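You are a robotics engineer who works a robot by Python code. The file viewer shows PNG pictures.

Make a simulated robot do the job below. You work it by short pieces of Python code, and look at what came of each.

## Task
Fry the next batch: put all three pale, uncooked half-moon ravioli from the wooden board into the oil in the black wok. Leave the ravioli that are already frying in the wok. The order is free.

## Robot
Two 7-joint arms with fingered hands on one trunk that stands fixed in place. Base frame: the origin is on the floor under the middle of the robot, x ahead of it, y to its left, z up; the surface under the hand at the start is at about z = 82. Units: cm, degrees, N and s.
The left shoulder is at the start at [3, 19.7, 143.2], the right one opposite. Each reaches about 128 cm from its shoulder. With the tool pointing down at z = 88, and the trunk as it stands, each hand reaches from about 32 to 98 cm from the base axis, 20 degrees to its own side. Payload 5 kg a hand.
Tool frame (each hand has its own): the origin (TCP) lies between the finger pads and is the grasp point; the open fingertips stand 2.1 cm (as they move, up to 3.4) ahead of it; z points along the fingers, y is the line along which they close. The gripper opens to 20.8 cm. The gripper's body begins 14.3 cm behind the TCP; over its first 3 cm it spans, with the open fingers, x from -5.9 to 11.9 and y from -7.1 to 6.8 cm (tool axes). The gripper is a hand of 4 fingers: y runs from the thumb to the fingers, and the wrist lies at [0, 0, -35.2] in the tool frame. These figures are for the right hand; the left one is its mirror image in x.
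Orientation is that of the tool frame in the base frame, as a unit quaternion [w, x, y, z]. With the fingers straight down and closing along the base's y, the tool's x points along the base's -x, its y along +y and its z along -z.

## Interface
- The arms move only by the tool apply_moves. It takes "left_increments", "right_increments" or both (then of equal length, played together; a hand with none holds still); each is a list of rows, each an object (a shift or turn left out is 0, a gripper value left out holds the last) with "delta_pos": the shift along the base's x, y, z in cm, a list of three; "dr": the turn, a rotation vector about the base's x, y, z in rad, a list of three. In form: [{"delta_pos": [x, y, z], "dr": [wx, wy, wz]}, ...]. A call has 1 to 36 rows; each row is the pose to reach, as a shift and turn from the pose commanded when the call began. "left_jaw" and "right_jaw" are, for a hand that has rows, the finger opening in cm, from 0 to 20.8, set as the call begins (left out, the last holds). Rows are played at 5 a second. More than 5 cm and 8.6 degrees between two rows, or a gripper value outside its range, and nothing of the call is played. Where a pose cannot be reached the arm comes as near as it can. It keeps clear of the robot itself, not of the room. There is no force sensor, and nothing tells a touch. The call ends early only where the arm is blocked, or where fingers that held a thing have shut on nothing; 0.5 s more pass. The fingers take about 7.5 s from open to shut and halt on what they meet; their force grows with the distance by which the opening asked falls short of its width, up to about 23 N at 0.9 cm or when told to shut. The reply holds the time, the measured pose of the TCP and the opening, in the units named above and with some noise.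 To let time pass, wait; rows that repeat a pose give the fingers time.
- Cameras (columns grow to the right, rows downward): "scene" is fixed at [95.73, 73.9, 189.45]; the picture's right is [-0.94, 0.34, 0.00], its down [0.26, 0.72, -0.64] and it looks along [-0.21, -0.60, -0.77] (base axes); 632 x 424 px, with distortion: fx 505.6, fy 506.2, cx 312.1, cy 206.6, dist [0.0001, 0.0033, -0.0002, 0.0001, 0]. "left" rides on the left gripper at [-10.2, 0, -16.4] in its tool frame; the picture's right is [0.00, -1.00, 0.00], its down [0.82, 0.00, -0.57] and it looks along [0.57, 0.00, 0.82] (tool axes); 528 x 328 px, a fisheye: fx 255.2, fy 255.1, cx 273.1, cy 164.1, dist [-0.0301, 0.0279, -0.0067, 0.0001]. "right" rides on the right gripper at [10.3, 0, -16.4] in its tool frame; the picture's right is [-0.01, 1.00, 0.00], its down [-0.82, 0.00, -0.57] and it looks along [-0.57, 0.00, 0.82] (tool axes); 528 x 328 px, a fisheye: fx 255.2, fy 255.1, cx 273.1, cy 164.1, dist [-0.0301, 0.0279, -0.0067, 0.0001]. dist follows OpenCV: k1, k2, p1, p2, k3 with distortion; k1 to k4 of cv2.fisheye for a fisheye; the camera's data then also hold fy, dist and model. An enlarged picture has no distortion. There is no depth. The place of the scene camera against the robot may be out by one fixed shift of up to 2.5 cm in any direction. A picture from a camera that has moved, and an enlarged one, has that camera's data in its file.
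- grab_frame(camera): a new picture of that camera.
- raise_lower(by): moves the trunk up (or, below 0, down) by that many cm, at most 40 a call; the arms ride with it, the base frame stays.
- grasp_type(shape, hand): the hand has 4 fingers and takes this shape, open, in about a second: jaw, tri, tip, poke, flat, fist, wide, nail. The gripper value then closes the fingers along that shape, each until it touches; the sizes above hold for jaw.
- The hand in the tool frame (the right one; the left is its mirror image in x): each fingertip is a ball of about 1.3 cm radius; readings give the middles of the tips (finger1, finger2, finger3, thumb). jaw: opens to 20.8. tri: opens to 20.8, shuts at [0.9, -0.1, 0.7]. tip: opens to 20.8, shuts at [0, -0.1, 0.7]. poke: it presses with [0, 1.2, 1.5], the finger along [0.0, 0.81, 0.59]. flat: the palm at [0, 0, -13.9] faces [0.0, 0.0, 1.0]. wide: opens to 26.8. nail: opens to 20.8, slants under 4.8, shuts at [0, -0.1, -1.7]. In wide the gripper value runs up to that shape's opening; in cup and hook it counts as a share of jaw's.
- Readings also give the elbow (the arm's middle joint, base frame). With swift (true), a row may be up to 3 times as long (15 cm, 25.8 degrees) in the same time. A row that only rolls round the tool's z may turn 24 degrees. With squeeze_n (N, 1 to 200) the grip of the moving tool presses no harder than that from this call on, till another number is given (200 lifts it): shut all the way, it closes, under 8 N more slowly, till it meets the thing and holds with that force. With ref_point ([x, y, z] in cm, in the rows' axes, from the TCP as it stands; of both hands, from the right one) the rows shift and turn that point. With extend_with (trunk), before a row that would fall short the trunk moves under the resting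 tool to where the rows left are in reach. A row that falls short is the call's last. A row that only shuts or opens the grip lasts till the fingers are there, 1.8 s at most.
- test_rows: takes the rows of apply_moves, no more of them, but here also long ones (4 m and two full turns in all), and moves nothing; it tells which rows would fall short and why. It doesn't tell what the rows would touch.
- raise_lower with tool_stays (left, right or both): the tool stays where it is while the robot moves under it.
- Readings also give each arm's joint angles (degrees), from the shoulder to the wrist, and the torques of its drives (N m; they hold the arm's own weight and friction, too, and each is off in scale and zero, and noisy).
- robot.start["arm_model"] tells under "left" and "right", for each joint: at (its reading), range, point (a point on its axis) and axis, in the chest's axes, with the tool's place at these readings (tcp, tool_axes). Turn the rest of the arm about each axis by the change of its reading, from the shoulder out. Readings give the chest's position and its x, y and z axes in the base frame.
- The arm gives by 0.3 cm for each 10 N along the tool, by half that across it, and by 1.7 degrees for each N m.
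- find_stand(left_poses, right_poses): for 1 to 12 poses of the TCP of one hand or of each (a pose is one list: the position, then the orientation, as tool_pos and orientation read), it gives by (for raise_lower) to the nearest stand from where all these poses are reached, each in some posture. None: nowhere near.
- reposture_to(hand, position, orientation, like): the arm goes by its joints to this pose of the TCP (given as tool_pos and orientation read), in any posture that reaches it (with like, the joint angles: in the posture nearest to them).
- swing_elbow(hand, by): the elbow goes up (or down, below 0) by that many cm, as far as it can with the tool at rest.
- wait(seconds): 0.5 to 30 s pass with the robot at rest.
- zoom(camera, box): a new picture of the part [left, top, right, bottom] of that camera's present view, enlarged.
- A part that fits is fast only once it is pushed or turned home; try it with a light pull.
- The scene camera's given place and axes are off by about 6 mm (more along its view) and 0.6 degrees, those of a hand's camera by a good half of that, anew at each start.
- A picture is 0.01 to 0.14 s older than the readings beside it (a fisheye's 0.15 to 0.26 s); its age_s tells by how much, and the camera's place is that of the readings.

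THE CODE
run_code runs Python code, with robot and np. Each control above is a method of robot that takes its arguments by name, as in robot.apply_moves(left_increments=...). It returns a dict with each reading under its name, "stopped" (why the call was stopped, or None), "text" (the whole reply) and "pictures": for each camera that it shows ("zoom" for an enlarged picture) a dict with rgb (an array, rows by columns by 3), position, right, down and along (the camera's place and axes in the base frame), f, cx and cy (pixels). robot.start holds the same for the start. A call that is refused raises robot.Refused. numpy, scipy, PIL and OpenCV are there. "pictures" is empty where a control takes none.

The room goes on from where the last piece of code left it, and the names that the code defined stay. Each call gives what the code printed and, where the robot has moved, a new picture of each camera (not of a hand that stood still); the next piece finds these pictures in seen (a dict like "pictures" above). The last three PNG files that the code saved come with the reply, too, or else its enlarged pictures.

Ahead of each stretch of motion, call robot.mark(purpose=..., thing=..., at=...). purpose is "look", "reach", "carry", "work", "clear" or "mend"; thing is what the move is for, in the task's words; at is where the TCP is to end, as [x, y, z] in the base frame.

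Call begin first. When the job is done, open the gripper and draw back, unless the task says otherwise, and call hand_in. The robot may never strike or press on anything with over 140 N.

Request:
begin()

```text
The code runs in /workdir/runs/start0.
t: 0.0
left_tool_pos: [65.14, 59.79, 123.85]
left_orientation: [-0.001, 0.0, 1.0, 0.0]
left_grip_width: 20.8
left_shape: jaw
left_fingertips: [[-3.75, 11.7, 0.78], [0.0, 11.71, 0.78], [3.76, 11.66, 0.82], [0.02, -11.9, 0.64]]
left_joint angles: [9.9, 30.1, -26.1, 81.9, -4.9, 59.8, 60.4]
left_joint torques: [-13.34, -47.77, 1.74, -18.6, -0.29, 0.0, 0.01]
left_elbow: [29.37, 39.53, 178.0]
right_tool_pos: [54.65, -8.16, 124.43]
right_orientation: [0.0, 0.0, 1.0, -0.001]
right_grip_width: 20.8
right_shape: jaw
right_fingertips: [[3.7, 11.57, 0.92], [-0.01, 11.58, 0.94], [-3.75, 11.6, 0.93], [-0.07, -11.88, 0.58]]
right_joint angles: [-24.8, 22.1, -8.5, 117.9, -21.7, 48.1, -57.5]
right_joint torques: [-8.74, -41.87, 9.28, -19.53, -0.04, 0.31, 0.49]
right_elbow: [22.94, -26.49, 186.18]
trunk travel left (down, up): [-28.4, 20.6]
chest position: [0.47, 0.23, 143.09]
chest axes: [[1.0, -0.0002, -0.0036], [0.0002, 1.0, -0.0015], [0.0036, 0.0015, 1.0]]
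at 0 s; pictures: scene, right, left
```

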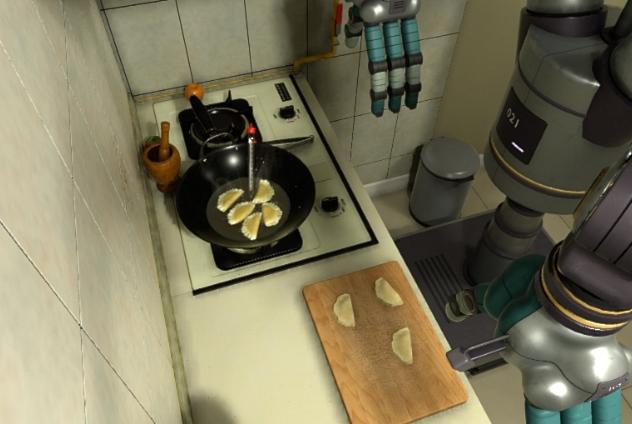

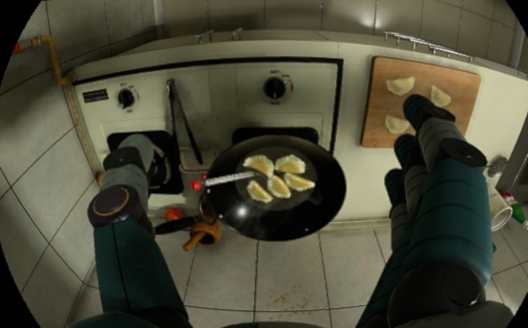

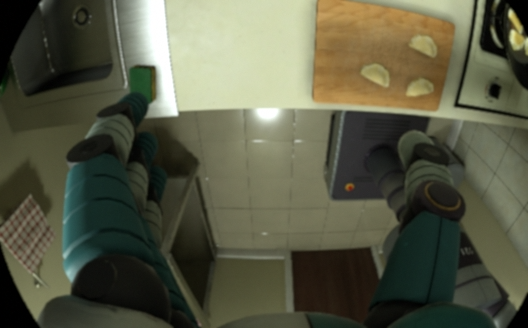

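```python
import numpy as np, cv2, json
from PIL import Image
s=robot.start
print(s.keys())
for k,v in s['pictures'].items():
    print(k,{a:b for a,b in v.items() if a!='rgb'})
print(s['arm_model'])
z1=robot.zoom(camera='scene',box=[290,240,480,424])
z2=robot.zoom(camera='scene',box=[160,100,340,280])
Image.fromarray(z1['pictures']['zoom']['rgb']).save('z1.png')
Image.fromarray(z2['pictures']['zoom']['rgb']).save('z2.png')
print({a:b for a,b in z1['pictures']['zoom'].items() if a!='rgb'}, z1['pictures']['zoom']['rgb'].shape)
```

```text
dict_keys(['stopped', 'text', 't', 'left_tool_pos', 'left_orientation', 'left_grip_width', 'left_shape', 'left_fingertips', 'left_joint angles', 'left_joint torques', 'left_elbow', 'right_tool_pos', 'right_orientation', 'right_grip_width', 'right_shape', 'right_fingertips', 'right_joint angles', 'right_joint torques', 'right_elbow', 'trunk travel left (down, up)', 'chest position', 'chest axes', 'pictures', 'arm_model'])
scene {'position': array([ 95.73,  73.9 , 189.45]), 'right': array([-0.9416,  0.3367,  0.    ]), 'down': array([ 0.2591,  0.7248, -0.6384]), 'along': array([-0.2149, -0.6011, -0.7697]), 'f': 505.6, 'cx': 312.1, 'cy': 206.6, 'fy': 506.2, 'dist': array([ 0.0001,  0.0033, -0.0002,  0.0001,  0.    ]), 'model': 'radial', 'age_s': 0.053}
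right {'position': array([ 44.4 ,  -8.24, 140.69]), 'right': array([ 0.006 ,  1.    , -0.0016]), 'down': array([ 0.8215, -0.004 ,  0.5701]), 'along': array([ 0.57  , -0.0047, -0.8216]), 'f': 255.2, 'cx': 273.1, 'cy': 164.1, 'fy': 255.1, 'dist': array([-0.0301,  0.0279, -0.0067,  0.0001]), 'model': 'fisheye', 'age_s': 0.216}
left {'position': array([ 75.3 ,  59.85, 140.28]), 'right': array([ 3.4e-03, -1.0e+00,  6.0e-04]), 'down': array([-0.8202, -0.0024,  0.5721]), 'along': array([-0.572 , -0.0023, -0.8202]), 'f': 255.2, 'cx': 273.1, 'cy': 164.1, 'fy': 255.1, 'dist': array([-0.0301,  0.0279, -0.0067,  0.0001]), 'model': 'fisheye', 'age_s': 0.256}
{'left': {'at': [9.86, 30.11, -26.05, 81.86, -4.86, 59.83, 60.45], 'range': [[-129.0, 129.0], [-84.0, 118.0], [-147.0, 147.0], [2.0, 147.0], [-164.0, 164.0], [-115.0, 115.0], [-172.0, 172.0]], 'point': [[2.54, 13.39, -16.52], [2.48, 19.47, 0.21], [9.54, 24.86, 11.49], [28.98, 39.09, 35.14], [41.33, 46.5, 31.85], [64.01, 59.33, 16.93], [64.05, 59.34, 9.93]], 'axis': [[-0.0034, 0.3414, 0.9399], [-0.17, 0.926, -0.337], [-0.4915, -0.3761, -0.7855], [-0.5278, 0.846, -0.0748], [-0.7554, -0.4273, 0.4968], [-0.493, 0.87, -0.0013], [-0.0063, -0.0021, 1.0]], 'slides': [False, False, False, False, False, False, False], 'tcp': [64.23, 59.4, -18.29], 'tool_axes': [[-1.0, 0.0002, -0.0063], [0.0002, 1.0, 0.0021], [0.0063, 0.0021, -1.0]]}, 'right': {'at': [-24.81, 22.06, -8.46, 117.94, -21.75, 48.13, -57.49], 'range': [[-129.0, 129.0], [-84.0, 118.0], [-147.0, 147.0], [2.0, 147.0], [-164.0, 164.0], [-115.0, 115.0], [-172.0, 172.0]], 'point': [[2.54, -13.78, -16.56], [2.48, -19.91, 0.15], [7.33, -22.37, 13.43], [22.49, -26.53, 43.31], [34.52, -20.77, 36.95], [53.5, -8.72, 17.05], [53.55, -8.7, 10.05]], 'axis': [[0.0034, 0.3444, -0.9388], [-0.4207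, 0.8522, 0.3111], [0.3377, -0.1712, 0.9256], [-0.2923, 0.9156, 0.276], [0.6322, 0.4015, -0.6627], [-0.5373, 0.8434, -0.0016], [0.0063, 0.0021, -1.0]], 'slides': [False, False, False, False, False, False, False], 'tcp': [53.72, -8.64, -18.16], 'tool_axes': [[-1.0, 0.0002, -0.0063], [0.0002, 1.0, 0.0021], [0.0063, 0.0021, -1.0]]}}
{'position': array([ 95.73,  73.9 , 189.45]), 'right': array([-0.9416,  0.3367,  0.    ]), 'down': array([ 0.2591,  0.7248, -0.6384]), 'along': array([-0.2149, -0.6011, -0.7697]), 'f': 1158.5, 'cx': 148.9, 'cy': -76.5, 'age_s': 0.053} (421, 632, 3)
at 0 s; pictures: z1.png, z2.png
```

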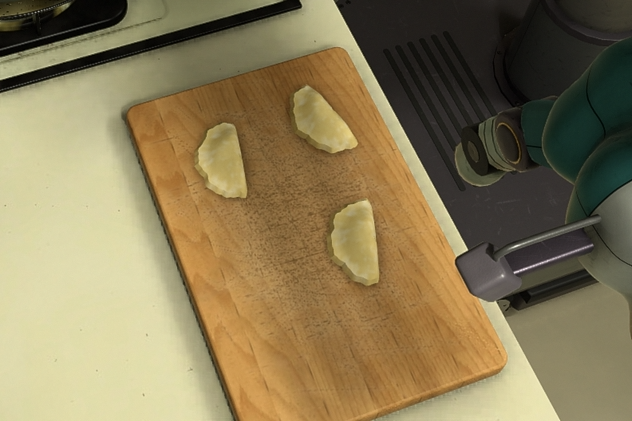

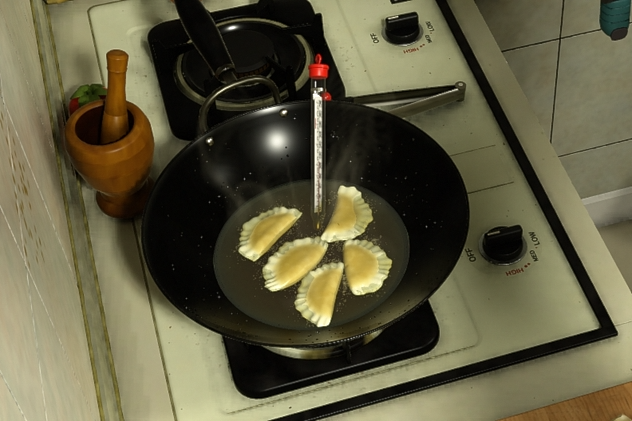

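```python
def Z(cam,box,name=None):
    z=robot.zoom(camera=cam,box=box)['pictures']['zoom']
    if name: Image.fromarray(z['rgb']).save(name)
    return z
zl=Z('left',[300,0,470,115],'zl.png')
zr=Z('right',[350,50,500,155],'zr.png')
zw=Z('right',[180,125,360,250],'zw.png')
for z in (zl,zr,zw): print({a:b for a,b in z.items() if a!='rgb'}, z['rgb'].shape)
```

```text
{'position': array([ 75.3 ,  59.85, 140.28]), 'right': array([ 3.4e-03, -1.0e+00,  6.0e-04]), 'down': array([-0.8202, -0.0024,  0.5721]), 'along': array([-0.572 , -0.0023, -0.8202]), 'f': 469.4, 'cx': -50.5, 'cy': 550.9, 'age_s': 0.256} (528, 528, 3)
{'position': array([ 44.4 ,  -8.24, 140.69]), 'right': array([ 0.006 ,  1.    , -0.0016]), 'down': array([ 0.8215, -0.004 ,  0.5701]), 'along': array([ 0.57  , -0.0047, -0.8216]), 'f': 483.6, 'cx': -151.0, 'cy': 443.5, 'age_s': 0.216} (528, 528, 3)
{'position': array([ 44.4 ,  -8.24, 140.69]), 'right': array([ 0.006 ,  1.    , -0.0016]), 'down': array([ 0.8215, -0.004 ,  0.5701]), 'along': array([ 0.57  , -0.0047, -0.8216]), 'f': 683.3, 'cx': 273.8, 'cy': 192.9, 'age_s': 0.216} (528, 528, 3)
at 0 s; pictures: zl.png, zr.png, zw.png
```

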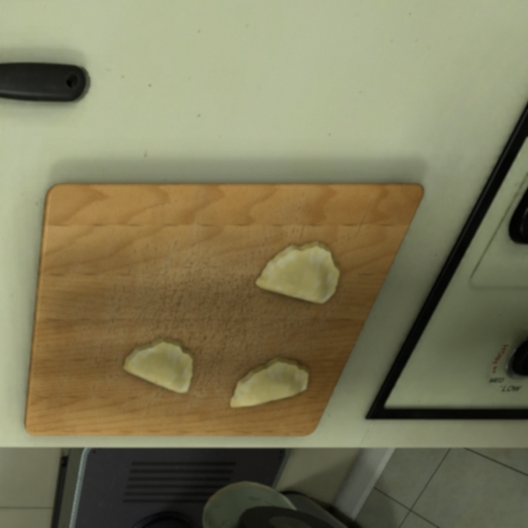

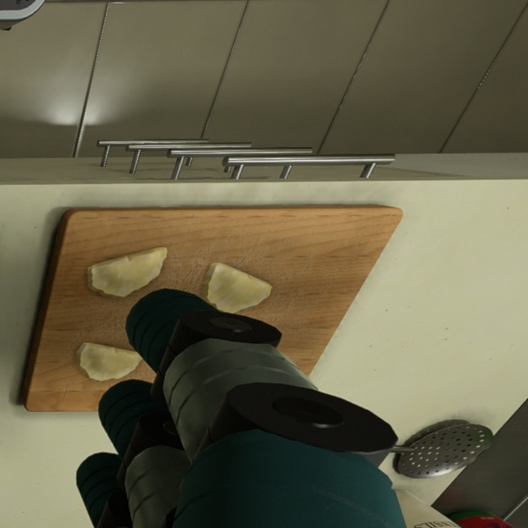

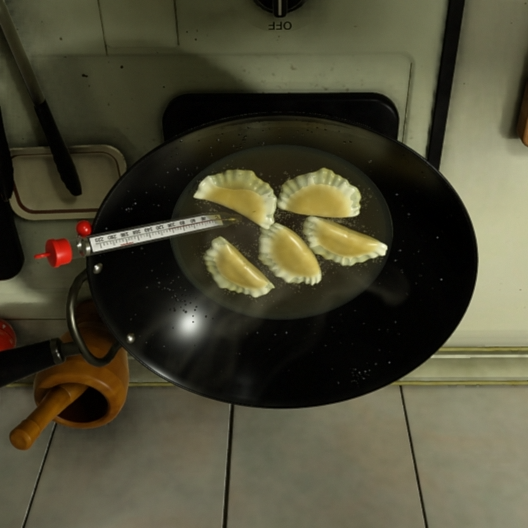

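```python
def ray(p,uv):
    u,v=uv
    x=(u-p['cx'])/p['f']; y=(v-p['cy'])/p.get('fy',p['f'])
    if p.get('model')=='fisheye':
        k=p['dist']; rd=np.hypot(x,y); th=rd
        for _ in range(20):
            th=rd/(1+k[0]*th**2+k[1]*th**4+k[2]*th**6+k[3]*th**8)
        d=np.array([x/rd*np.sin(th),y/rd*np.sin(th),np.cos(th)])
    else: d=np.array([x,y,1.])
    w=d[0]*np.array(p['right'])+d[1]*np.array(p['down'])+d[2]*np.array(p['along'])
    return np.array(p['position'],float),w/np.linalg.norm(w)
def proj(p,X):
    d=np.array(X,float)-p['position']
    c=np.array([d@p['right'],d@p['down'],d@p['along']])
    if p.get('model')=='fisheye':
        k=p['dist']; r=np.hypot(c[0],c[1]); th=np.arctan2(r,c[2]); rd=th*(1+k[0]*th**2+k[1]*th**4+k[2]*th**6+k[3]*th**8)
        x,y=c[0]/r*rd,c[1]/r*rd
    else: x,y=c[0]/c[2],c[1]/c[2]
    return np.array([x*p['f']+p['cx'],y*p.get('fy',p['f'])+p['cy']])
def tri(*obs):
    A=np.zeros((3,3));b=np.zeros(3);R=[]
    for p,uv in obs:
        o,d=ray(p,uv);M=np.eye(3)-np.outer(d,d);A+=M;b+=M@o;R.append((o,M))
    X=np.linalg.solve(A,b)
    return X.round(2),[round(float(np.linalg.norm(M@(X-o))),2) for o,M in R]
def onz(p,uv,z):
    o,d=ray(p,uv);return (o+d*(z-o[2])/d[2]).round(2)
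S1=z1['pictures']['zoom'];S2=z2['pictures']['zoom']
pts={'A1':((233,124),(325,303),(82,343)),'A2':((246,197),(256,283),None),
'B1':((307,85),(307,385),(89,269)),'B2':((357,146),(231,406),(167,249)),
'C1':((368,200),(187,392),(213,263)),'C2':((378,283),(124,367),(272,288)),
'c1':((126,107),(426,183),(25,411)),'c2':((344,44),(312,436),(68,208)),'c3':((511,370),(25,436),(405,206))}
for k,(a,b,c) in pts.items():
    print(k,'SL',tri((S1,a),(zl,b)), *(('LR',tri((zr,c),(zl,b)),'SR',tri((zr,c),(S1,a))) if c else ()))
w={'cap':((319,67),(58,252)),'r1':((301,213),(220,238)),'r1b':((254,260),(273,287)),'r5':((325,325),(387,248)),'r4':((356,294),(359,213)),'r3':((340,186),(195,196)),'rivet':((284,113),(97,268)),'rivet2':((209,141),(130,338)),'tt':((318,226),(234,220))}
for k,(a,b) in w.items(): print(k,tri((S2,a),(zw,b)))
```

```text
A1 SL (array([68.67, 22.34, 88.24]), [0.42, 0.42]) LR (array([68.46, 20.19, 84.65]), [0.11, 0.11]) SR (array([67.8 , 20.19, 85.14]), [0.4, 0.4])
A2 SL (array([70.58, 30.38, 89.12]), [0.31, 0.31])
B1 SL (array([60.73, 21.51, 89.59]), [0.74, 0.74]) LR (array([59.78, 18.49, 84.68]), [0.34, 0.34]) SR (array([58.88, 18.58, 85.31]), [0.49, 0.49])
B2 SL (array([59.11, 29.65, 90.62]), [0.41, 0.41]) LR (array([57.5 , 26.45, 84.81]), [0.18, 0.18]) SR (array([56.96, 26.69, 84.92]), [0.42, 0.42])
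C1 SL (array([61.46, 36.08, 93.25]), [0.3, 0.3]) LR (array([59.07, 32.14, 84.76]), [0.22, 0.22]) SR (array([58.52, 32.39, 84.85]), [0.39, 0.39])
C2 SL (array([64.61, 43.86, 95.55]), [0.0, 0.0]) LR (array([61.86, 40.09, 84.77]), [0.19, 0.19]) SR (array([61.38, 40.3 , 84.86]), [0.34, 0.34])
c1 SL (array([77.99, 16.64, 87.21]), [0.7, 0.7]) LR (array([78.41, 15.23, 84.41]), [0.19, 0.19]) SR (array([77.36, 14.92, 85.52]), [0.21, 0.21])
c2 SL (array([54.28, 17.  , 87.56]), [0.73, 0.73]) LR (array([53.52, 14.75, 84.22]), [0.28, 0.28]) SR (array([52.77, 14.93, 84.73]), [0.49, 0.49])
c3 SL (array([45.28, 46.94, 63.41]), [0.34, 0.34]) LR (array([53.44, 50.41, 84.14]), [0.19, 0.19]) SR (array([53.23, 51.27, 83.56]), [0.18, 0.18])
cap (array([ 77.11, -24.72, 101.35]), [0.14, 0.14])
r1 (array([ 83.34, -13.41,  91.64]), [0.09, 0.09])
r1b (array([89.69, -8.68, 91.44]), [0.02, 0.02])
r5 (array([84.87,  2.01, 91.35]), [0.05, 0.05])
r4 (array([80.79, -0.83, 91.32]), [0.1, 0.1])
r3 (array([ 78.27, -15.31,  92.21]), [0.06, 0.06])
rivet (array([ 82.02, -23.3 ,  97.37]), [0.01, 0.01])
rivet2 (array([ 90.75, -21.78,  97.17]), [0.14, 0.14])
tt (array([ 81.99, -12.05,  90.54]), [0.22, 0.22])
at 0 s; pictures: none, as the robot has not moved
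```

```python
sc=robot.start['pictures']['scene']
za=Z('scene',[345-30,311-25,345+30,311+25]);zb=Z('scene',[389-30,293-25,389+30,293+25]);zc=Z('scene',[402-30,346-25,402+30,346+25])
la=Z('left',[423-25,45-25,423+25,45+25]);lb=Z('left',[420-25,88-25,420+25,88+25]);lc=Z('left',[376-25,74-25,376+25,74+25])
print(za['rgb'].shape,la['rgb'].shape)
Image.fromarray(np.hstack([za['rgb'],zb['rgb'],zc['rgb']])).save('a.png')
Image.fromarray(np.hstack([la['rgb'],lb['rgb'],lc['rgb']])).save('b.png')
ra=Z('right',[396-25,124-25,396+25,124+25]);rb=Z('right',[401-25,86-25,401+25,86+25]);rc=Z('right',[440-25,96-25,440+25,96+25])
Image.fromarray(np.hstack([ra['rgb'],rb['rgb'],rc['rgb']])).save('c.png')
```

```text
(421, 632, 3) (528, 528, 3)
at 0 s; pictures: a.png, b.png, c.png
```

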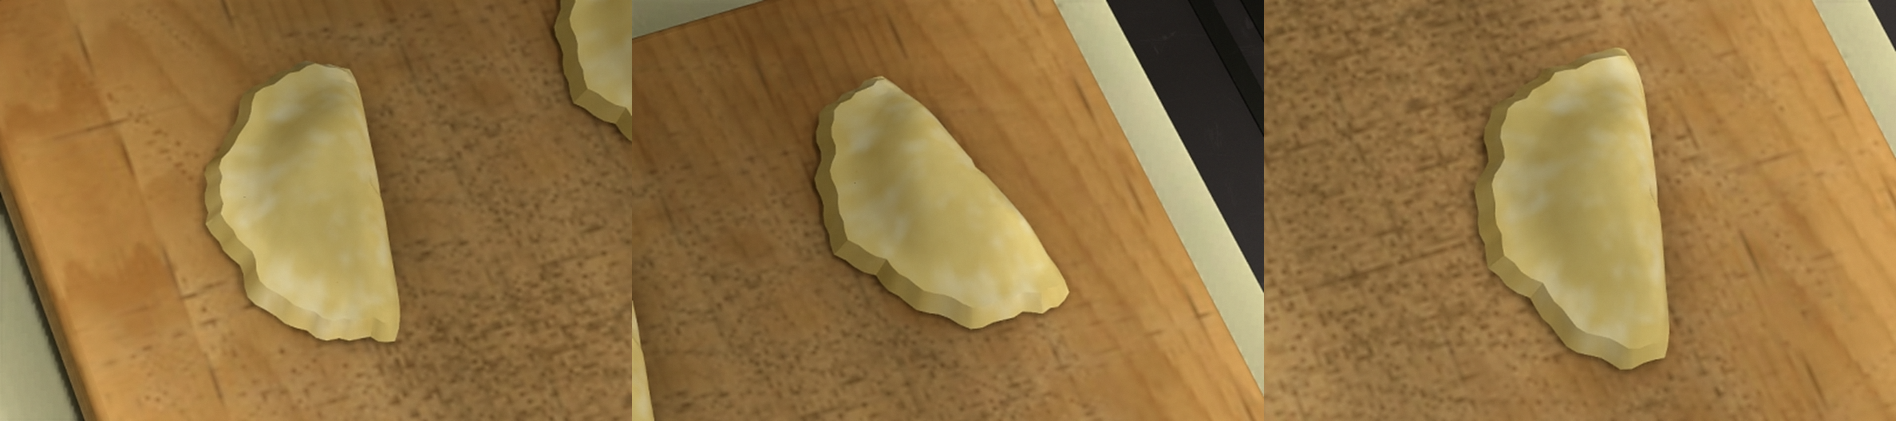

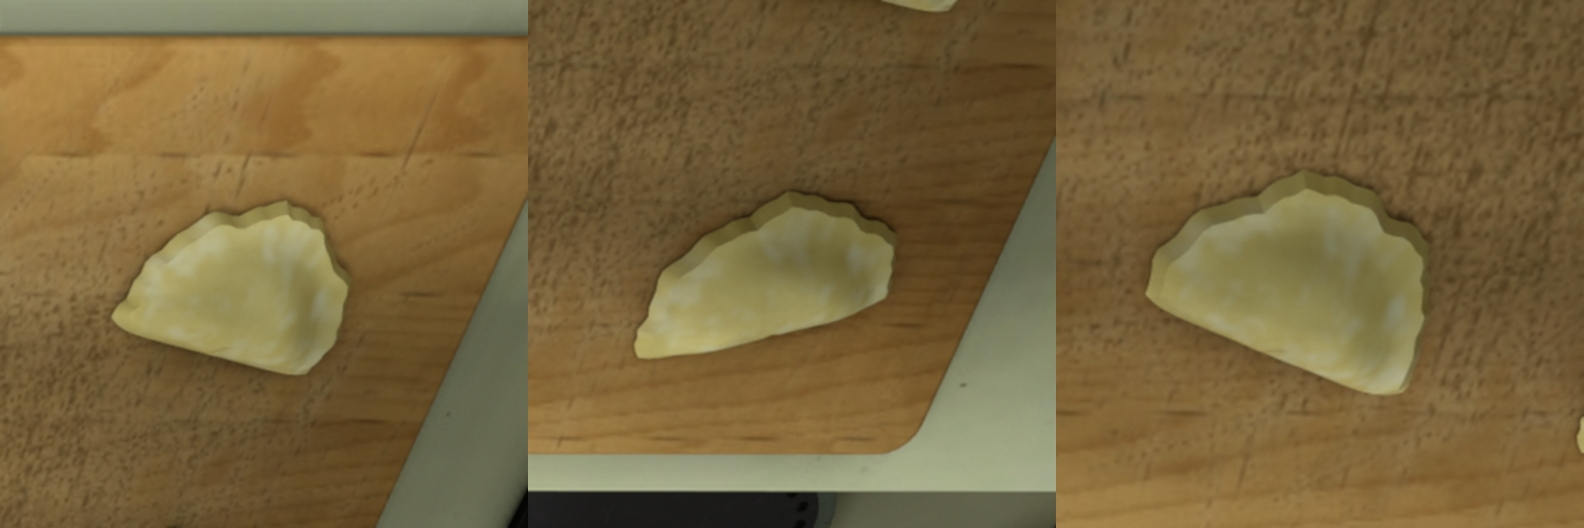

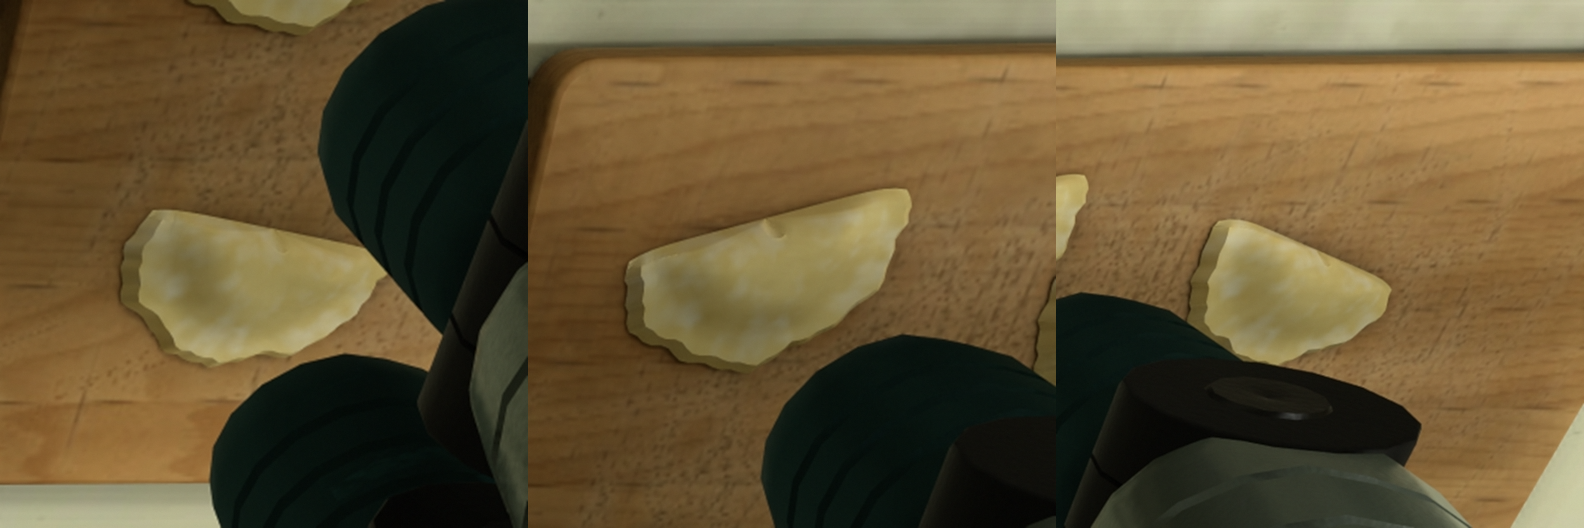

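```python
print('B tip',tri((lb,(638-528,357)),(rb,(907-528,189))))
print('C tip',tri((lc,(1147-1056,293)),(rc,(1391-1056,288))))
print('B apex bottom',tri((lb,(793-528,192)),(rb,(752-528,373))))
print('A apex bottom',tri((la,(286,201)),(ra,(210,366))))
def ortho(p,z,x0,x1,y0,y1,ppc=20):
    xs=np.arange(x1,x0,-1/ppc); ys=np.arange(y1,y0,-1/ppc)
    Y,X=np.meshgrid(ys,xs)
    d=np.stack([X,Y,np.full_like(X,z)],-1)-p['position']
    c=np.stack([d@p['right'],d@p['down'],d@p['along']],-1)
    if p.get('model')=='fisheye':
        k=p['dist']; r=np.hypot(c[...,0],c[...,1]); th=np.arctan2(r,c[...,2]); rd=th*(1+k[0]*th**2+k[1]*th**4+k[2]*th**6+k[3]*th**8)
        x,y=c[...,0]/r*rd,c[...,1]/r*rd
    else: x,y=c[...,0]/c[...,2],c[...,1]/c[...,2]
    im=cv2.remap(np.ascontiguousarray(p['rgb']),(x*p['f']+p['cx']).astype('f4'),(y*p.get('fy',p['f'])+p['cy']).astype('f4'),cv2.INTER_CUBIC)
    step=5 if ppc<35 else 1
    ov=im.copy()
    for gx in range(int(np.ceil(x0/step))*step,int(x1)+1,step):
        r=int((x1-gx)*ppc); cv2.line(ov,(0,r),(im.shape[1],r),(0,255,255),1); cv2.putText(im,str(gx),(2,r-2),0,0.4,(255,255,255),1);cv2.putText(ov,str(gx),(2,r-2),0,0.4,(255,255,255),1)
    for gy in range(int(np.ceil(y0/step))*step,int(y1)+1,step):
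        cc=int((y1-gy)*ppc); cv2.line(ov,(cc,0),(cc,im.shape[0]),(0,255,255),1); cv2.putText(im,str(gy),(cc+2,12),0,0.4,(255,255,255),1);cv2.putText(ov,str(gy),(cc+2,12),0,0.4,(255,255,255),1)
    return cv2.addWeighted(im,0.7,ov,0.3,0)
Image.fromarray(np.hstack([ortho(zl,84.7,50,80,12,45),ortho(S1,84.7,50,80,12,45)])).save('a.png')
from scipy.optimize import least_squares
def fitc(obs,x0):
    def f(q):
        r=[]
        for p,uvs in obs:
            for uv in uvs:
                o,d=ray(p,uv);X=o+d*(q[2]-o[2])/d[2]; r.append(np.hypot(*(X[:2]-q[:2]))-q[3])
        return r
    s=least_squares(f,x0);return s.x.round(2),np.round(s.fun,2)
print('rim',fitc([(S2,[(141,235),(469,210),(300,101),(300,348),(200,137),(420,305),(180,307),(420,130)]),(zw,[(478,258),(280,115),(280,408),(87,255),(150,153),(420,155),(420,366),(150,373)])],[84,-7,98,18]))
print('oil',fitc([(S2,[(214,258),(409,248),(310,180),(310,331)]),(zw,[(173,230),(393,230),(280,145),(280,320)])],[84,-7,91,11]))
Image.fromarray(np.hstack([ortho(zw,91.3,62,106,-30,16,15),ortho(S2,91.3,62,106,-30,16,15)])).save('b.png')
zz=Z('scene',[195,160,305,255],'c.png')
```

```text
B tip (array([57.35, 26.31, 84.69]), [0.18, 0.18])
C tip (array([61.75, 40.05, 84.65]), [0.23, 0.23])
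B apex bottom (array([62.98, 23.22, 84.94]), [0.23, 0.23])
A apex bottom (array([73.82, 23.59, 84.77]), [0.19, 0.19])
rim (array([83.65, -7.8 , 97.67, 16.56]), array([ 0.15,  0.36,  0.32,  0.41,  0.08,  0.41, -0.13,  0.23, -0.29,
       -0.42, -0.29, -0.21, -0.26, -0.28, -0.18,  0.11]))
oil (array([83.69, -7.65, 91.65, 10.28]), array([ 0.01,  0.22,  0.18,  0.24, -0.17, -0.3 , -0.16, -0.03]))
at 0 s; pictures: a.png, b.png, c.png
```

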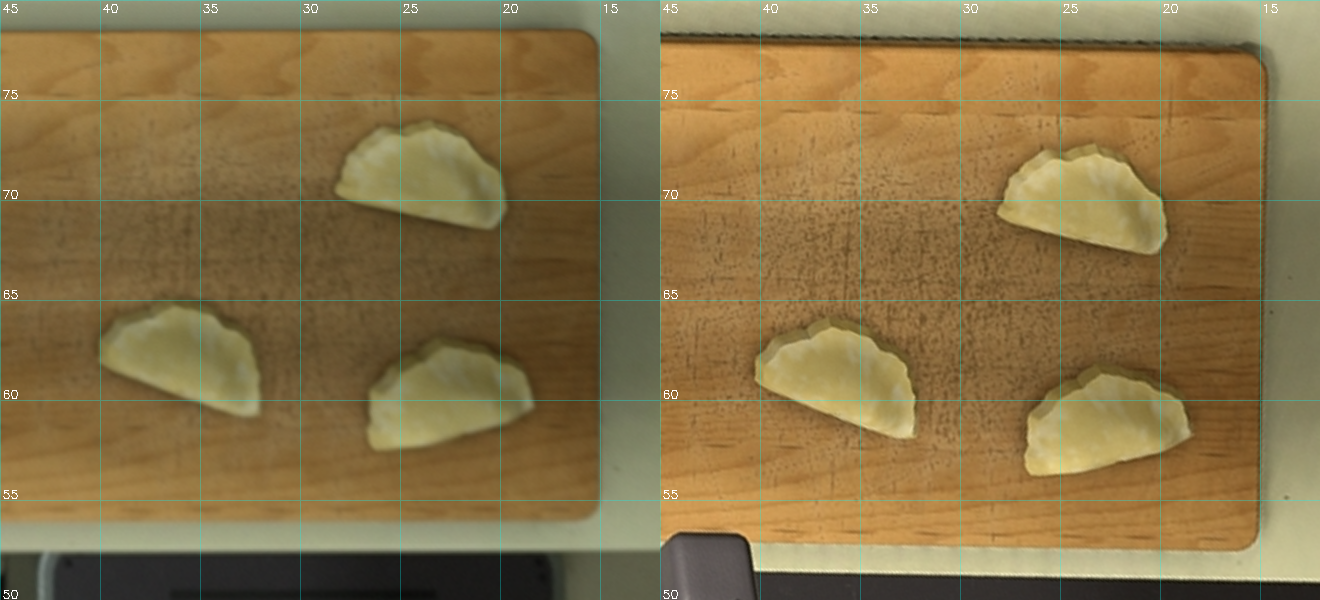

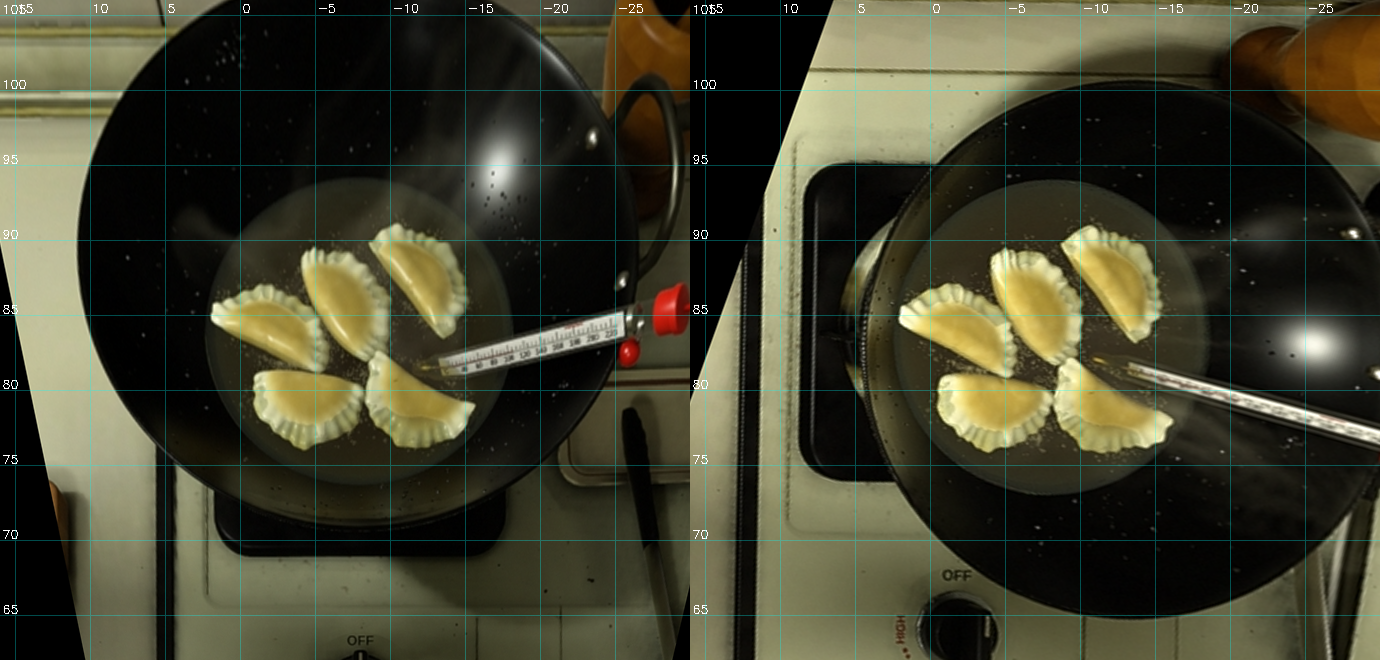

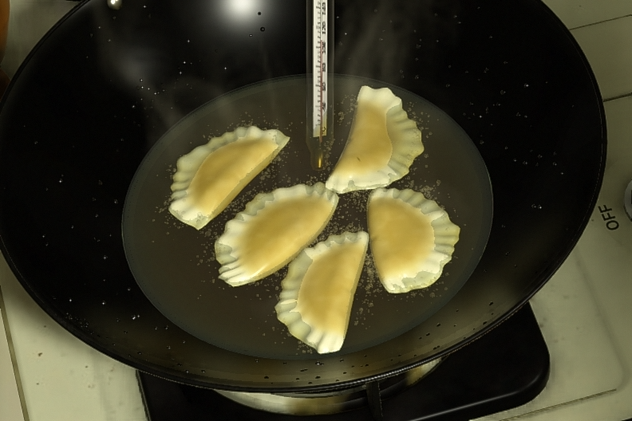

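```python
w1=Z('right',[235,145,325,215],'a.png')
w2=Z('left',[460,0,528,90],'b.png')
w3=Z('scene',[200,215,310,280],'c.png')
print('wall', onz(sc,(184,424),82),onz(sc,(150,220),82),onz(sc,(131,97),82), onz(zw,(500,384),82),onz(zw,(200,384),82))
```

```text
wall [109.62  35.29  82.  ] [108.55 -20.34  82.  ] [107.01 -75.61  82.  ] [115.4   20.56  82.  ] [115.25 -18.33  82.  ]
at 0 s; pictures: a.png, b.png, c.png
```

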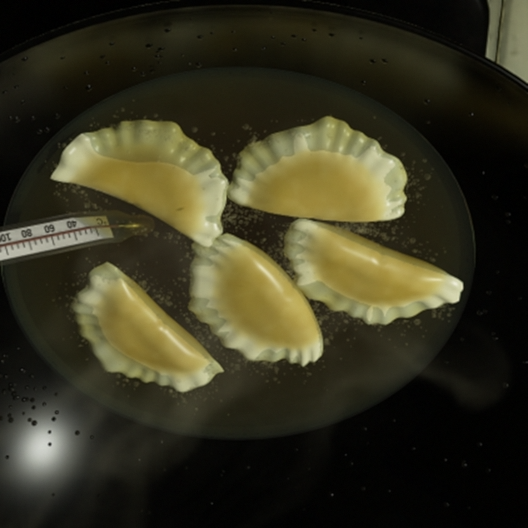

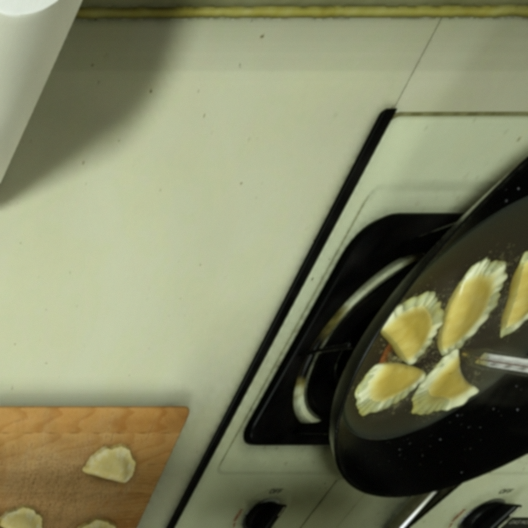

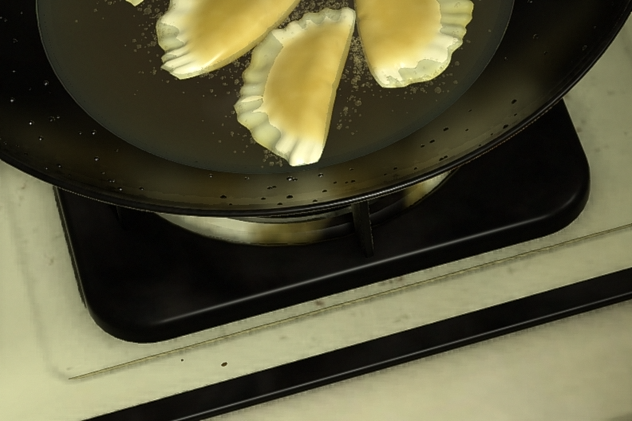

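```python
def orth0(p,z,x0,x1,y0,y1,ppc=25,off=(0,0,0)):
    xs=np.arange(x1,x0,-1/ppc); ys=np.arange(y1,y0,-1/ppc)
    Y,X=np.meshgrid(ys,xs)
    d=np.stack([X,Y,np.full_like(X,z)],-1)-p['position']-np.array(off)
    c=np.stack([d@p['right'],d@p['down'],d@p['along']],-1)
    x,y=c[...,0]/c[...,2],c[...,1]/c[...,2]
    return cv2.remap(np.ascontiguousarray(p['rgb']),(x*p['f']+p['cx']).astype('f4'),(y*p['f']+p['cy']).astype('f4'),cv2.INTER_CUBIC)
def hp(im,s=6,ch=None):
    im=im.astype('f4')
    g=im.mean(-1) if ch is None else im[...,2]/(im[...,0]+1)*100
    return cv2.GaussianBlur(g,(0,0),1)-cv2.GaussianBlur(g,(0,0),s)
best=[]
for z in np.arange(83.4,85.2,0.1):
    a=hp(orth0(lb,z,54.5,57,19,28))
    for dx in np.arange(-0.2,0.9,0.05):
        b=hp(orth0(rb,z,54.5,57,19,28,off=(dx,0,0)))
        best.append(((a*b).sum()/np.sqrt((a*a).sum()*(b*b).sum()),z,dx))
best.sort(reverse=True);print(np.round(best[:5],2))
dx=best[0][2]
def sweep(p,q,box,zs,off=(0,0,0),w=10):
    sc_=[]
    for z in zs:
        a=hp(orth0(p,z,*box),10,1);b=hp(orth0(q,z,*box,off=off),10,1)
        G=lambda m:cv2.GaussianBlur(m,(0,0),w)
        sc_.append(G(a*b)/np.sqrt(G(a*a)*G(b*b)+1e-6))
    sc_=np.array(sc_);return zs[sc_.argmax(0)],sc_.max(0)
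box=(56,65,17,28)
H,Cf=sweep(lb,rb,box,np.arange(83.6,87,0.1),(dx,0,0))
np.set_printoptions(linewidth=200,suppress=True)
print(H[::12,::18].round(1))
Image.fromarray(np.vstack([np.hstack([orth0(lb,z,*box,ppc=35),orth0(rb,z,*box,ppc=35,off=(dx,0,0))]) for z in (84.3,85,85.7)])).save('a.png')
```

```text
[[ 0.96 84.7   0.35]
 [ 0.94 84.7   0.4 ]
 [ 0.89 84.8   0.45]
 [ 0.86 84.8   0.4 ]
 [ 0.84 84.6   0.3 ]]
[[86.8 83.8 84.6 84.6 84.5 84.5 84.7 84.7 84.7 84.7 84.7 84.7 84.7 84.7 84.7 84.7]
 [86.8 86.8 84.6 84.5 84.5 84.5 84.7 84.7 84.7 84.7 84.7 84.7 84.7 84.7 84.7 84.7]
 [86.5 86.8 84.6 86.6 84.5 84.5 84.7 84.7 84.7 84.7 84.7 84.7 84.7 84.7 84.7 84.7]
 [85.7 84.6 85.2 85.6 85.8 85.8 84.7 84.7 84.7 84.7 84.7 84.7 84.7 84.7 84.7 84.7]
 [85.6 84.6 85.5 85.5 85.7 85.8 84.8 85.2 84.8 84.8 84.7 84.7 84.7 84.7 84.7 84.7]
 [86.6 85.7 85.5 85.4 85.7 85.8 85.2 85.2 85.2 84.8 84.8 84.8 84.7 84.7 84.7 84.7]
 [86.2 85.8 85.5 85.5 85.4 85.2 85.2 85.3 85.3 85.3 85.3 84.8 84.8 84.8 84.7 84.7]
 [85.2 85.9 85.6 84.8 85.3 85.2 85.3 85.5 85.4 85.3 85.4 85.3 85.3 84.9 84.8 84.7]
 [87.  84.7 84.8 84.8 85.3 85.3 85.4 85.7 85.7 85.4 85.4 85.4 85.3 84.9 84.8 84.7]
 [84.7 84.8 84.8 84.8 85.3 85.3 85.6 85.7 85.9 86.  85.5 85.4 85.3 84.9 84.9 84.7]
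 [84.7 84.8 84.8 85.3 85.3 85.4 86.  86.  86.1 86.1 86.  85.5 85.3 84.9 84.8 84.8]
 [84.7 84.8 84.8 85.2 85.4 85.7 86.1 86.  85.9 86.  86.9 85.  85.1 84.8 84.8 84.7]
 [84.7 84.8 84.8 85.1 85.4 85.8 86.  84.4 85.8 85.1 85.1 85.  84.9 84.8 84.8 84.7]
 [84.7 84.8 84.8 85.2 85.4 85.6 85.4 84.  85.  85.  85.  85.  84.9 84.8 84.8 84.7]
 [84.7 84.8 84.8 85.2 85.4 85.5 85.5 85.1 85.  85.  85.  85.  84.9 84.8 84.7 84.7]
 [84.7 84.8 84.8 84.8 84.8 85.5 85.5 85.1 85.  85.  85.  84.9 84.7 84.7 84.7 84.7]
 [84.7 84.7 84.8 84.8 84.8 85.  85.1 85.1 85.  84.8 84.7 84.7 84.7 84.7 84.7 84.7]
 [84.7 84.7 84.7 84.7 84.8 83.6 83.7 84.7 84.7 84.7 84.7 84.7 84.7 84.7 84.7 84.7]
 [84.7 84.7 84.7 84.7 84.7 84.7 84.7 84.7 84.7 84.7 84.7 84.7 84.7 84.7 84.7 84.7]]
at 0 s; pictures: a.png
```

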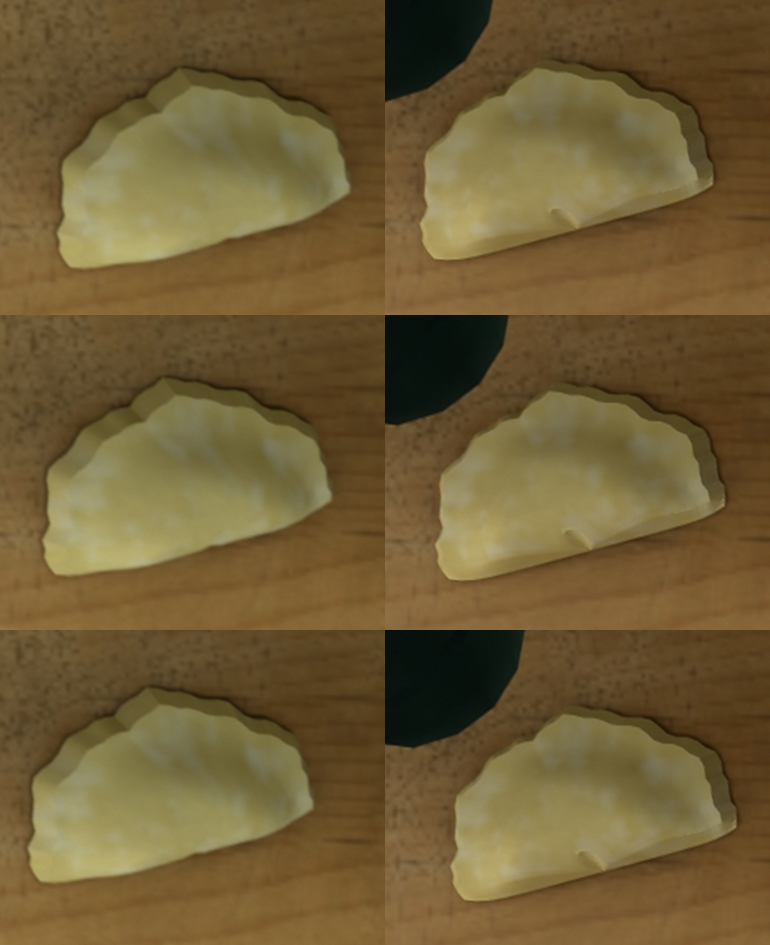

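```python
from scipy.spatial.transform import Rotation as Rot, Slerp
R0=Rot.from_quat([0,1,0,0])
def Rq(q): return Rot.from_quat([q[1],q[2],q[3],q[0]])
def qR(R): q=R.as_quat(); return [q[3],q[0],q[1],q[2]]
def ori(az,tilt=0,roll=0):
    # fingers side points to azimuth az; tilt: tool z leans outward (fingers side goes up)
    return Rot.from_euler('z',az,degrees=True)*Rot.from_euler('y',-tilt,degrees=True)*Rot.from_euler('x',roll,degrees=True)*Rot.from_euler('z',-90,degrees=True)*R0
print(ori(0,20).as_matrix().T.round(2))
def test(hand,poses,p0,Ra):
    rows=[{'delta_pos':list(map(float,np.array(p)-p0)),'dr':list(map(float,(R*Ra.inv()).as_rotvec()))} for p,R in poses]
    return robot.test_rows(**{hand+'_increments':rows})['text']
poses=[([60.7,22.9,95],ori(16)),([60.7,22.9,84],ori(16)),([66,18,103],ori(20)),([85,2,103],ori(35,10)),([89.3,-1.5,95],ori(45,15)),([85,2,103],ori(35,10)),([72,20,102],ori(-5)),([71.5,23.8,84],ori(-12)),([75,18,103],ori(0)),([88,-3,103],ori(5,15)),([91.7,-7,95],ori(5,20)),([85,0,103],ori(5,15)),([66,25,100],ori(-10)),([62.5,35.5,92],ori(-19)),([62.5,35.5,84],ori(-19)),([66,22,103],ori(-10)),([76,-8,103],ori(0)),([76,-8,95],ori(0))]
for h in ('left','right'):
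    print(h,test(h,poses,np.array(s[h+'_tool_pos']),Rq(s[h+'_orientation'])))
```

```text
[[-0.    1.   -0.  ]
 [ 0.94  0.    0.34]
 [ 0.34  0.   -0.94]]
left every row is in reach
left fingertips at the last pose, as now bent (base frame): [[87.6, -11.8, 94.5], [87.6, -8.1, 94.5], [87.6, -4.4, 94.5], [63.9, -8.1, 94.7]]
right every row is in reach
right fingertips at the last pose, as now bent (base frame): [[87.4, -4.5, 94.2], [87.4, -8.2, 94.2], [87.4, -11.9, 94.2], [63.9, -8.2, 94.4]]
at 0 s; pictures: scene
```

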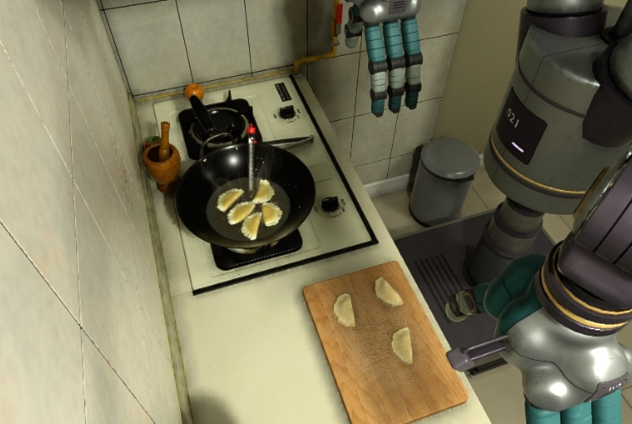

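```python
WC=np.array([83.7,-7.7])
ppc=20;bx=(69,99,-23,7)
im=ortho(w1,91.5,*bx,ppc)
raw=orth0(w1,91.5,*bx,ppc)
mask=(raw.astype(int).sum(-1)>200).astype('u1');mask=cv2.morphologyEx(mask,cv2.MORPH_OPEN,np.ones((7,7)))
t=np.linspace(-np.pi/2,np.pi/2,15)
shape=np.stack([4.3*np.cos(t)-2.1,4.15*np.sin(t)],1)
def poly(c,az):
    a=np.radians(az);P=shape@np.array([[np.cos(a),np.sin(a)],[-np.sin(a),np.cos(a)]])+c
    return np.stack([(bx[3]-P[:,1])*ppc,(bx[1]-P[:,0])*ppc],1).astype('i4')
for c,az in (((88.9,-0.3),25),((91.9,-7),0),((74.2,-8),180)):
    cv2.polylines(im,[poly(np.array(c),az)],True,(255,0,0),1)
Image.fromarray(im).save('a.png')
```

```text
at 0 s; pictures: a.png
```

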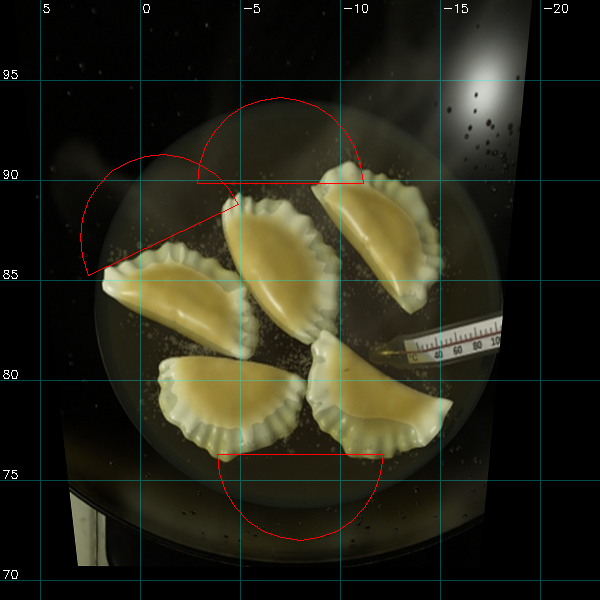

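```python
from scipy.interpolate import PchipInterpolator
cur={'p':np.array(s['left_tool_pos']),'R':Rq(s['left_orientation'])}
def show(r):
    print('t',r['t'],'stopped',r['stopped'],'pos',r['left_tool_pos'],'w',r['left_grip_width'],'\n tips',r['left_fingertips'],'\n q',r['left_joint angles'],'\n tau',r['left_joint torques'],'elbow',r['left_elbow'])
    R=Rq(r['left_orientation']);print(' tips base',(R.apply(np.array(r['left_fingertips']))+r['left_tool_pos']).round(2).tolist(),' rot err',np.degrees((R*cur['R'].inv()).as_rotvec()).round(2))
def plan(way,n,a0):
    # way: list of [x,y,z,az,tilt,roll]
    W=np.array([list(cur['p'])+list(a0)]+[list(w) for w in way],float)
    d=np.maximum(np.linalg.norm(np.diff(W[:,:3],axis=0),axis=1),np.linalg.norm(np.diff(W[:,3:],axis=0),axis=1)*0.4)
    u=np.r_[0,np.cumsum(d)];f=PchipInterpolator(u,W)
    t=np.arange(1,n+1)/n
    return f((3*t**2-2*t**3)*u[-1])
def rows_of(P):
    return [{'delta_pos':[float(v) for v in p[:3]-cur['p']],'dr':[float(v) for v in (ori(*p[3:])*cur['R'].inv()).as_rotvec()]} for p in P]
def play(P,**kw):
    r=robot.apply_moves(left_increments=rows_of(P),**kw)
    if r['stopped']: print(r['text'])
    else:
        cur['p']=P[-1][:3].copy();cur['R']=ori(*P[-1][3:]);cur['a']=P[-1][3:].copy()
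    show(r);return r
def go(way,n,**kw): return play(plan(way,n,cur['a']),**kw)
cur['a']=np.array([90.,0,0])
robot.mark(purpose='reach',thing='first uncooked raviolo on the wooden board',at=[62.5,35.5,84.3])
r=robot.grasp_type(shape='nail',hand='left');show(r)
r=go([[62.9,39,102,-5,0,0],[62.5,35.5,90.5,-19,0,0]],26,left_jaw=5.8)
```

```text
t 0.9 stopped None pos [65.11, 59.77, 123.82] w 20.81 
 tips [[-3.67, 16.21, -1.81], [0.0, 11.71, 0.78], [3.67, 16.21, -1.9], [0.02, -11.9, 0.64]] 
 q [9.8, 30.1, -26.1, 81.9, -4.9, 59.9, 60.5] 
 tau [-12.85, -48.24, 1.99, -18.62, -0.21, -0.06, -0.03] elbow [29.37, 39.53, 178.0]
 tips base [[68.78, 75.98, 125.62], [65.11, 71.48, 123.04], [61.44, 75.98, 125.73], [65.09, 47.87, 123.18]]  rot err [0. 0. 0.]
t 7.3 stopped None pos [62.2, 35.39, 91.1] w 5.75 
 tips [[-3.67, 16.37, -2.0], [-0.03, 4.11, -0.42], [3.79, 16.44, -1.96], [0.0, -4.41, -0.81]] 
 q [12.2, 50.0, -9.1, 104.7, -32.5, 22.4, -6.7] 
 tau [-13.56, -49.89, 5.85, -8.28, -0.05, -0.11, 0.0] elbow [41.53, 37.41, 165.95]
 tips base [[76.51, 26.65, 93.19], [66.08, 34.04, 91.54], [78.98, 33.69, 93.13], [58.02, 36.82, 91.89]]  rot err [-0.28 -0.2   0.2 ]
at 7 s; pictures: scene, left
```

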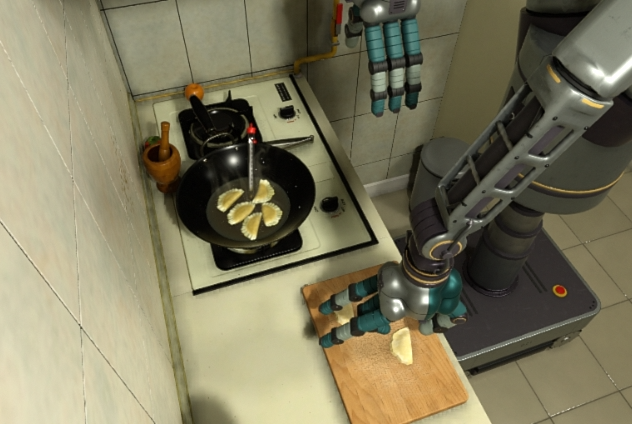

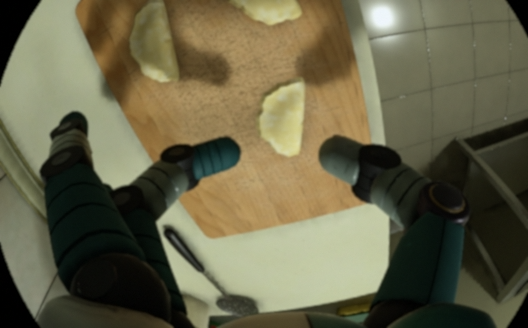

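```python
g=robot.grab_frame(camera='left');print(g['text'])
L1=Z('left',[200,60,370,200],'a.png')
print({a:b for a,b in L1.items() if a!='rgb'})
L1b=Z('left',[110,0,330,110],'b.png')
R1=Z('right',[370,40,500,140],'c.png')
def match(p,q,box,zs,rng=0.8):
    out=[]
    m=int(rng*25)
    for z in zs:
        a=hp(orth0(p,z,*box));b=hp(orth0(q,z,box[0]-rng,box[1]+rng,box[2]-rng,box[3]+rng))
        c=cv2.matchTemplate(b,a,cv2.TM_CCOEFF_NORMED);_,mx,_,loc=cv2.minMaxLoc(c)
        out.append((z,mx,-(loc[1]-m)/25,-(loc[0]-m)/25))
    return np.round(out,2)
print(match(L1,lc,(55.5,58.5,33,41),np.arange(83.4,85.3,0.2)))
```

```text
taken
{'position': array([ 59.04,  25.82, 107.4 ]), 'right': array([-0.9481,  0.318 , -0.0035]), 'down': array([0.2593, 0.7795, 0.5702]), 'along': array([ 0.1841,  0.5397, -0.8215]), 'f': 710.3, 'cx': 223.5, 'cy': 374.2, 'age_s': 0.253}
[[83.4   0.09  0.24 -0.72]
 [83.6   0.1   0.28 -0.56]
 [83.8   0.13  0.48 -0.76]
 [84.    0.24  0.56 -0.8 ]
 [84.2   0.43  0.6  -0.76]
 [84.4   0.43  0.64 -0.56]
 [84.6   0.43  0.68 -0.4 ]
 [84.8   0.42  0.76 -0.2 ]
 [85.    0.42  0.8  -0.04]
 [85.2   0.38  0.8   0.16]]
at 7 s; pictures: a.png, b.png, c.png
```

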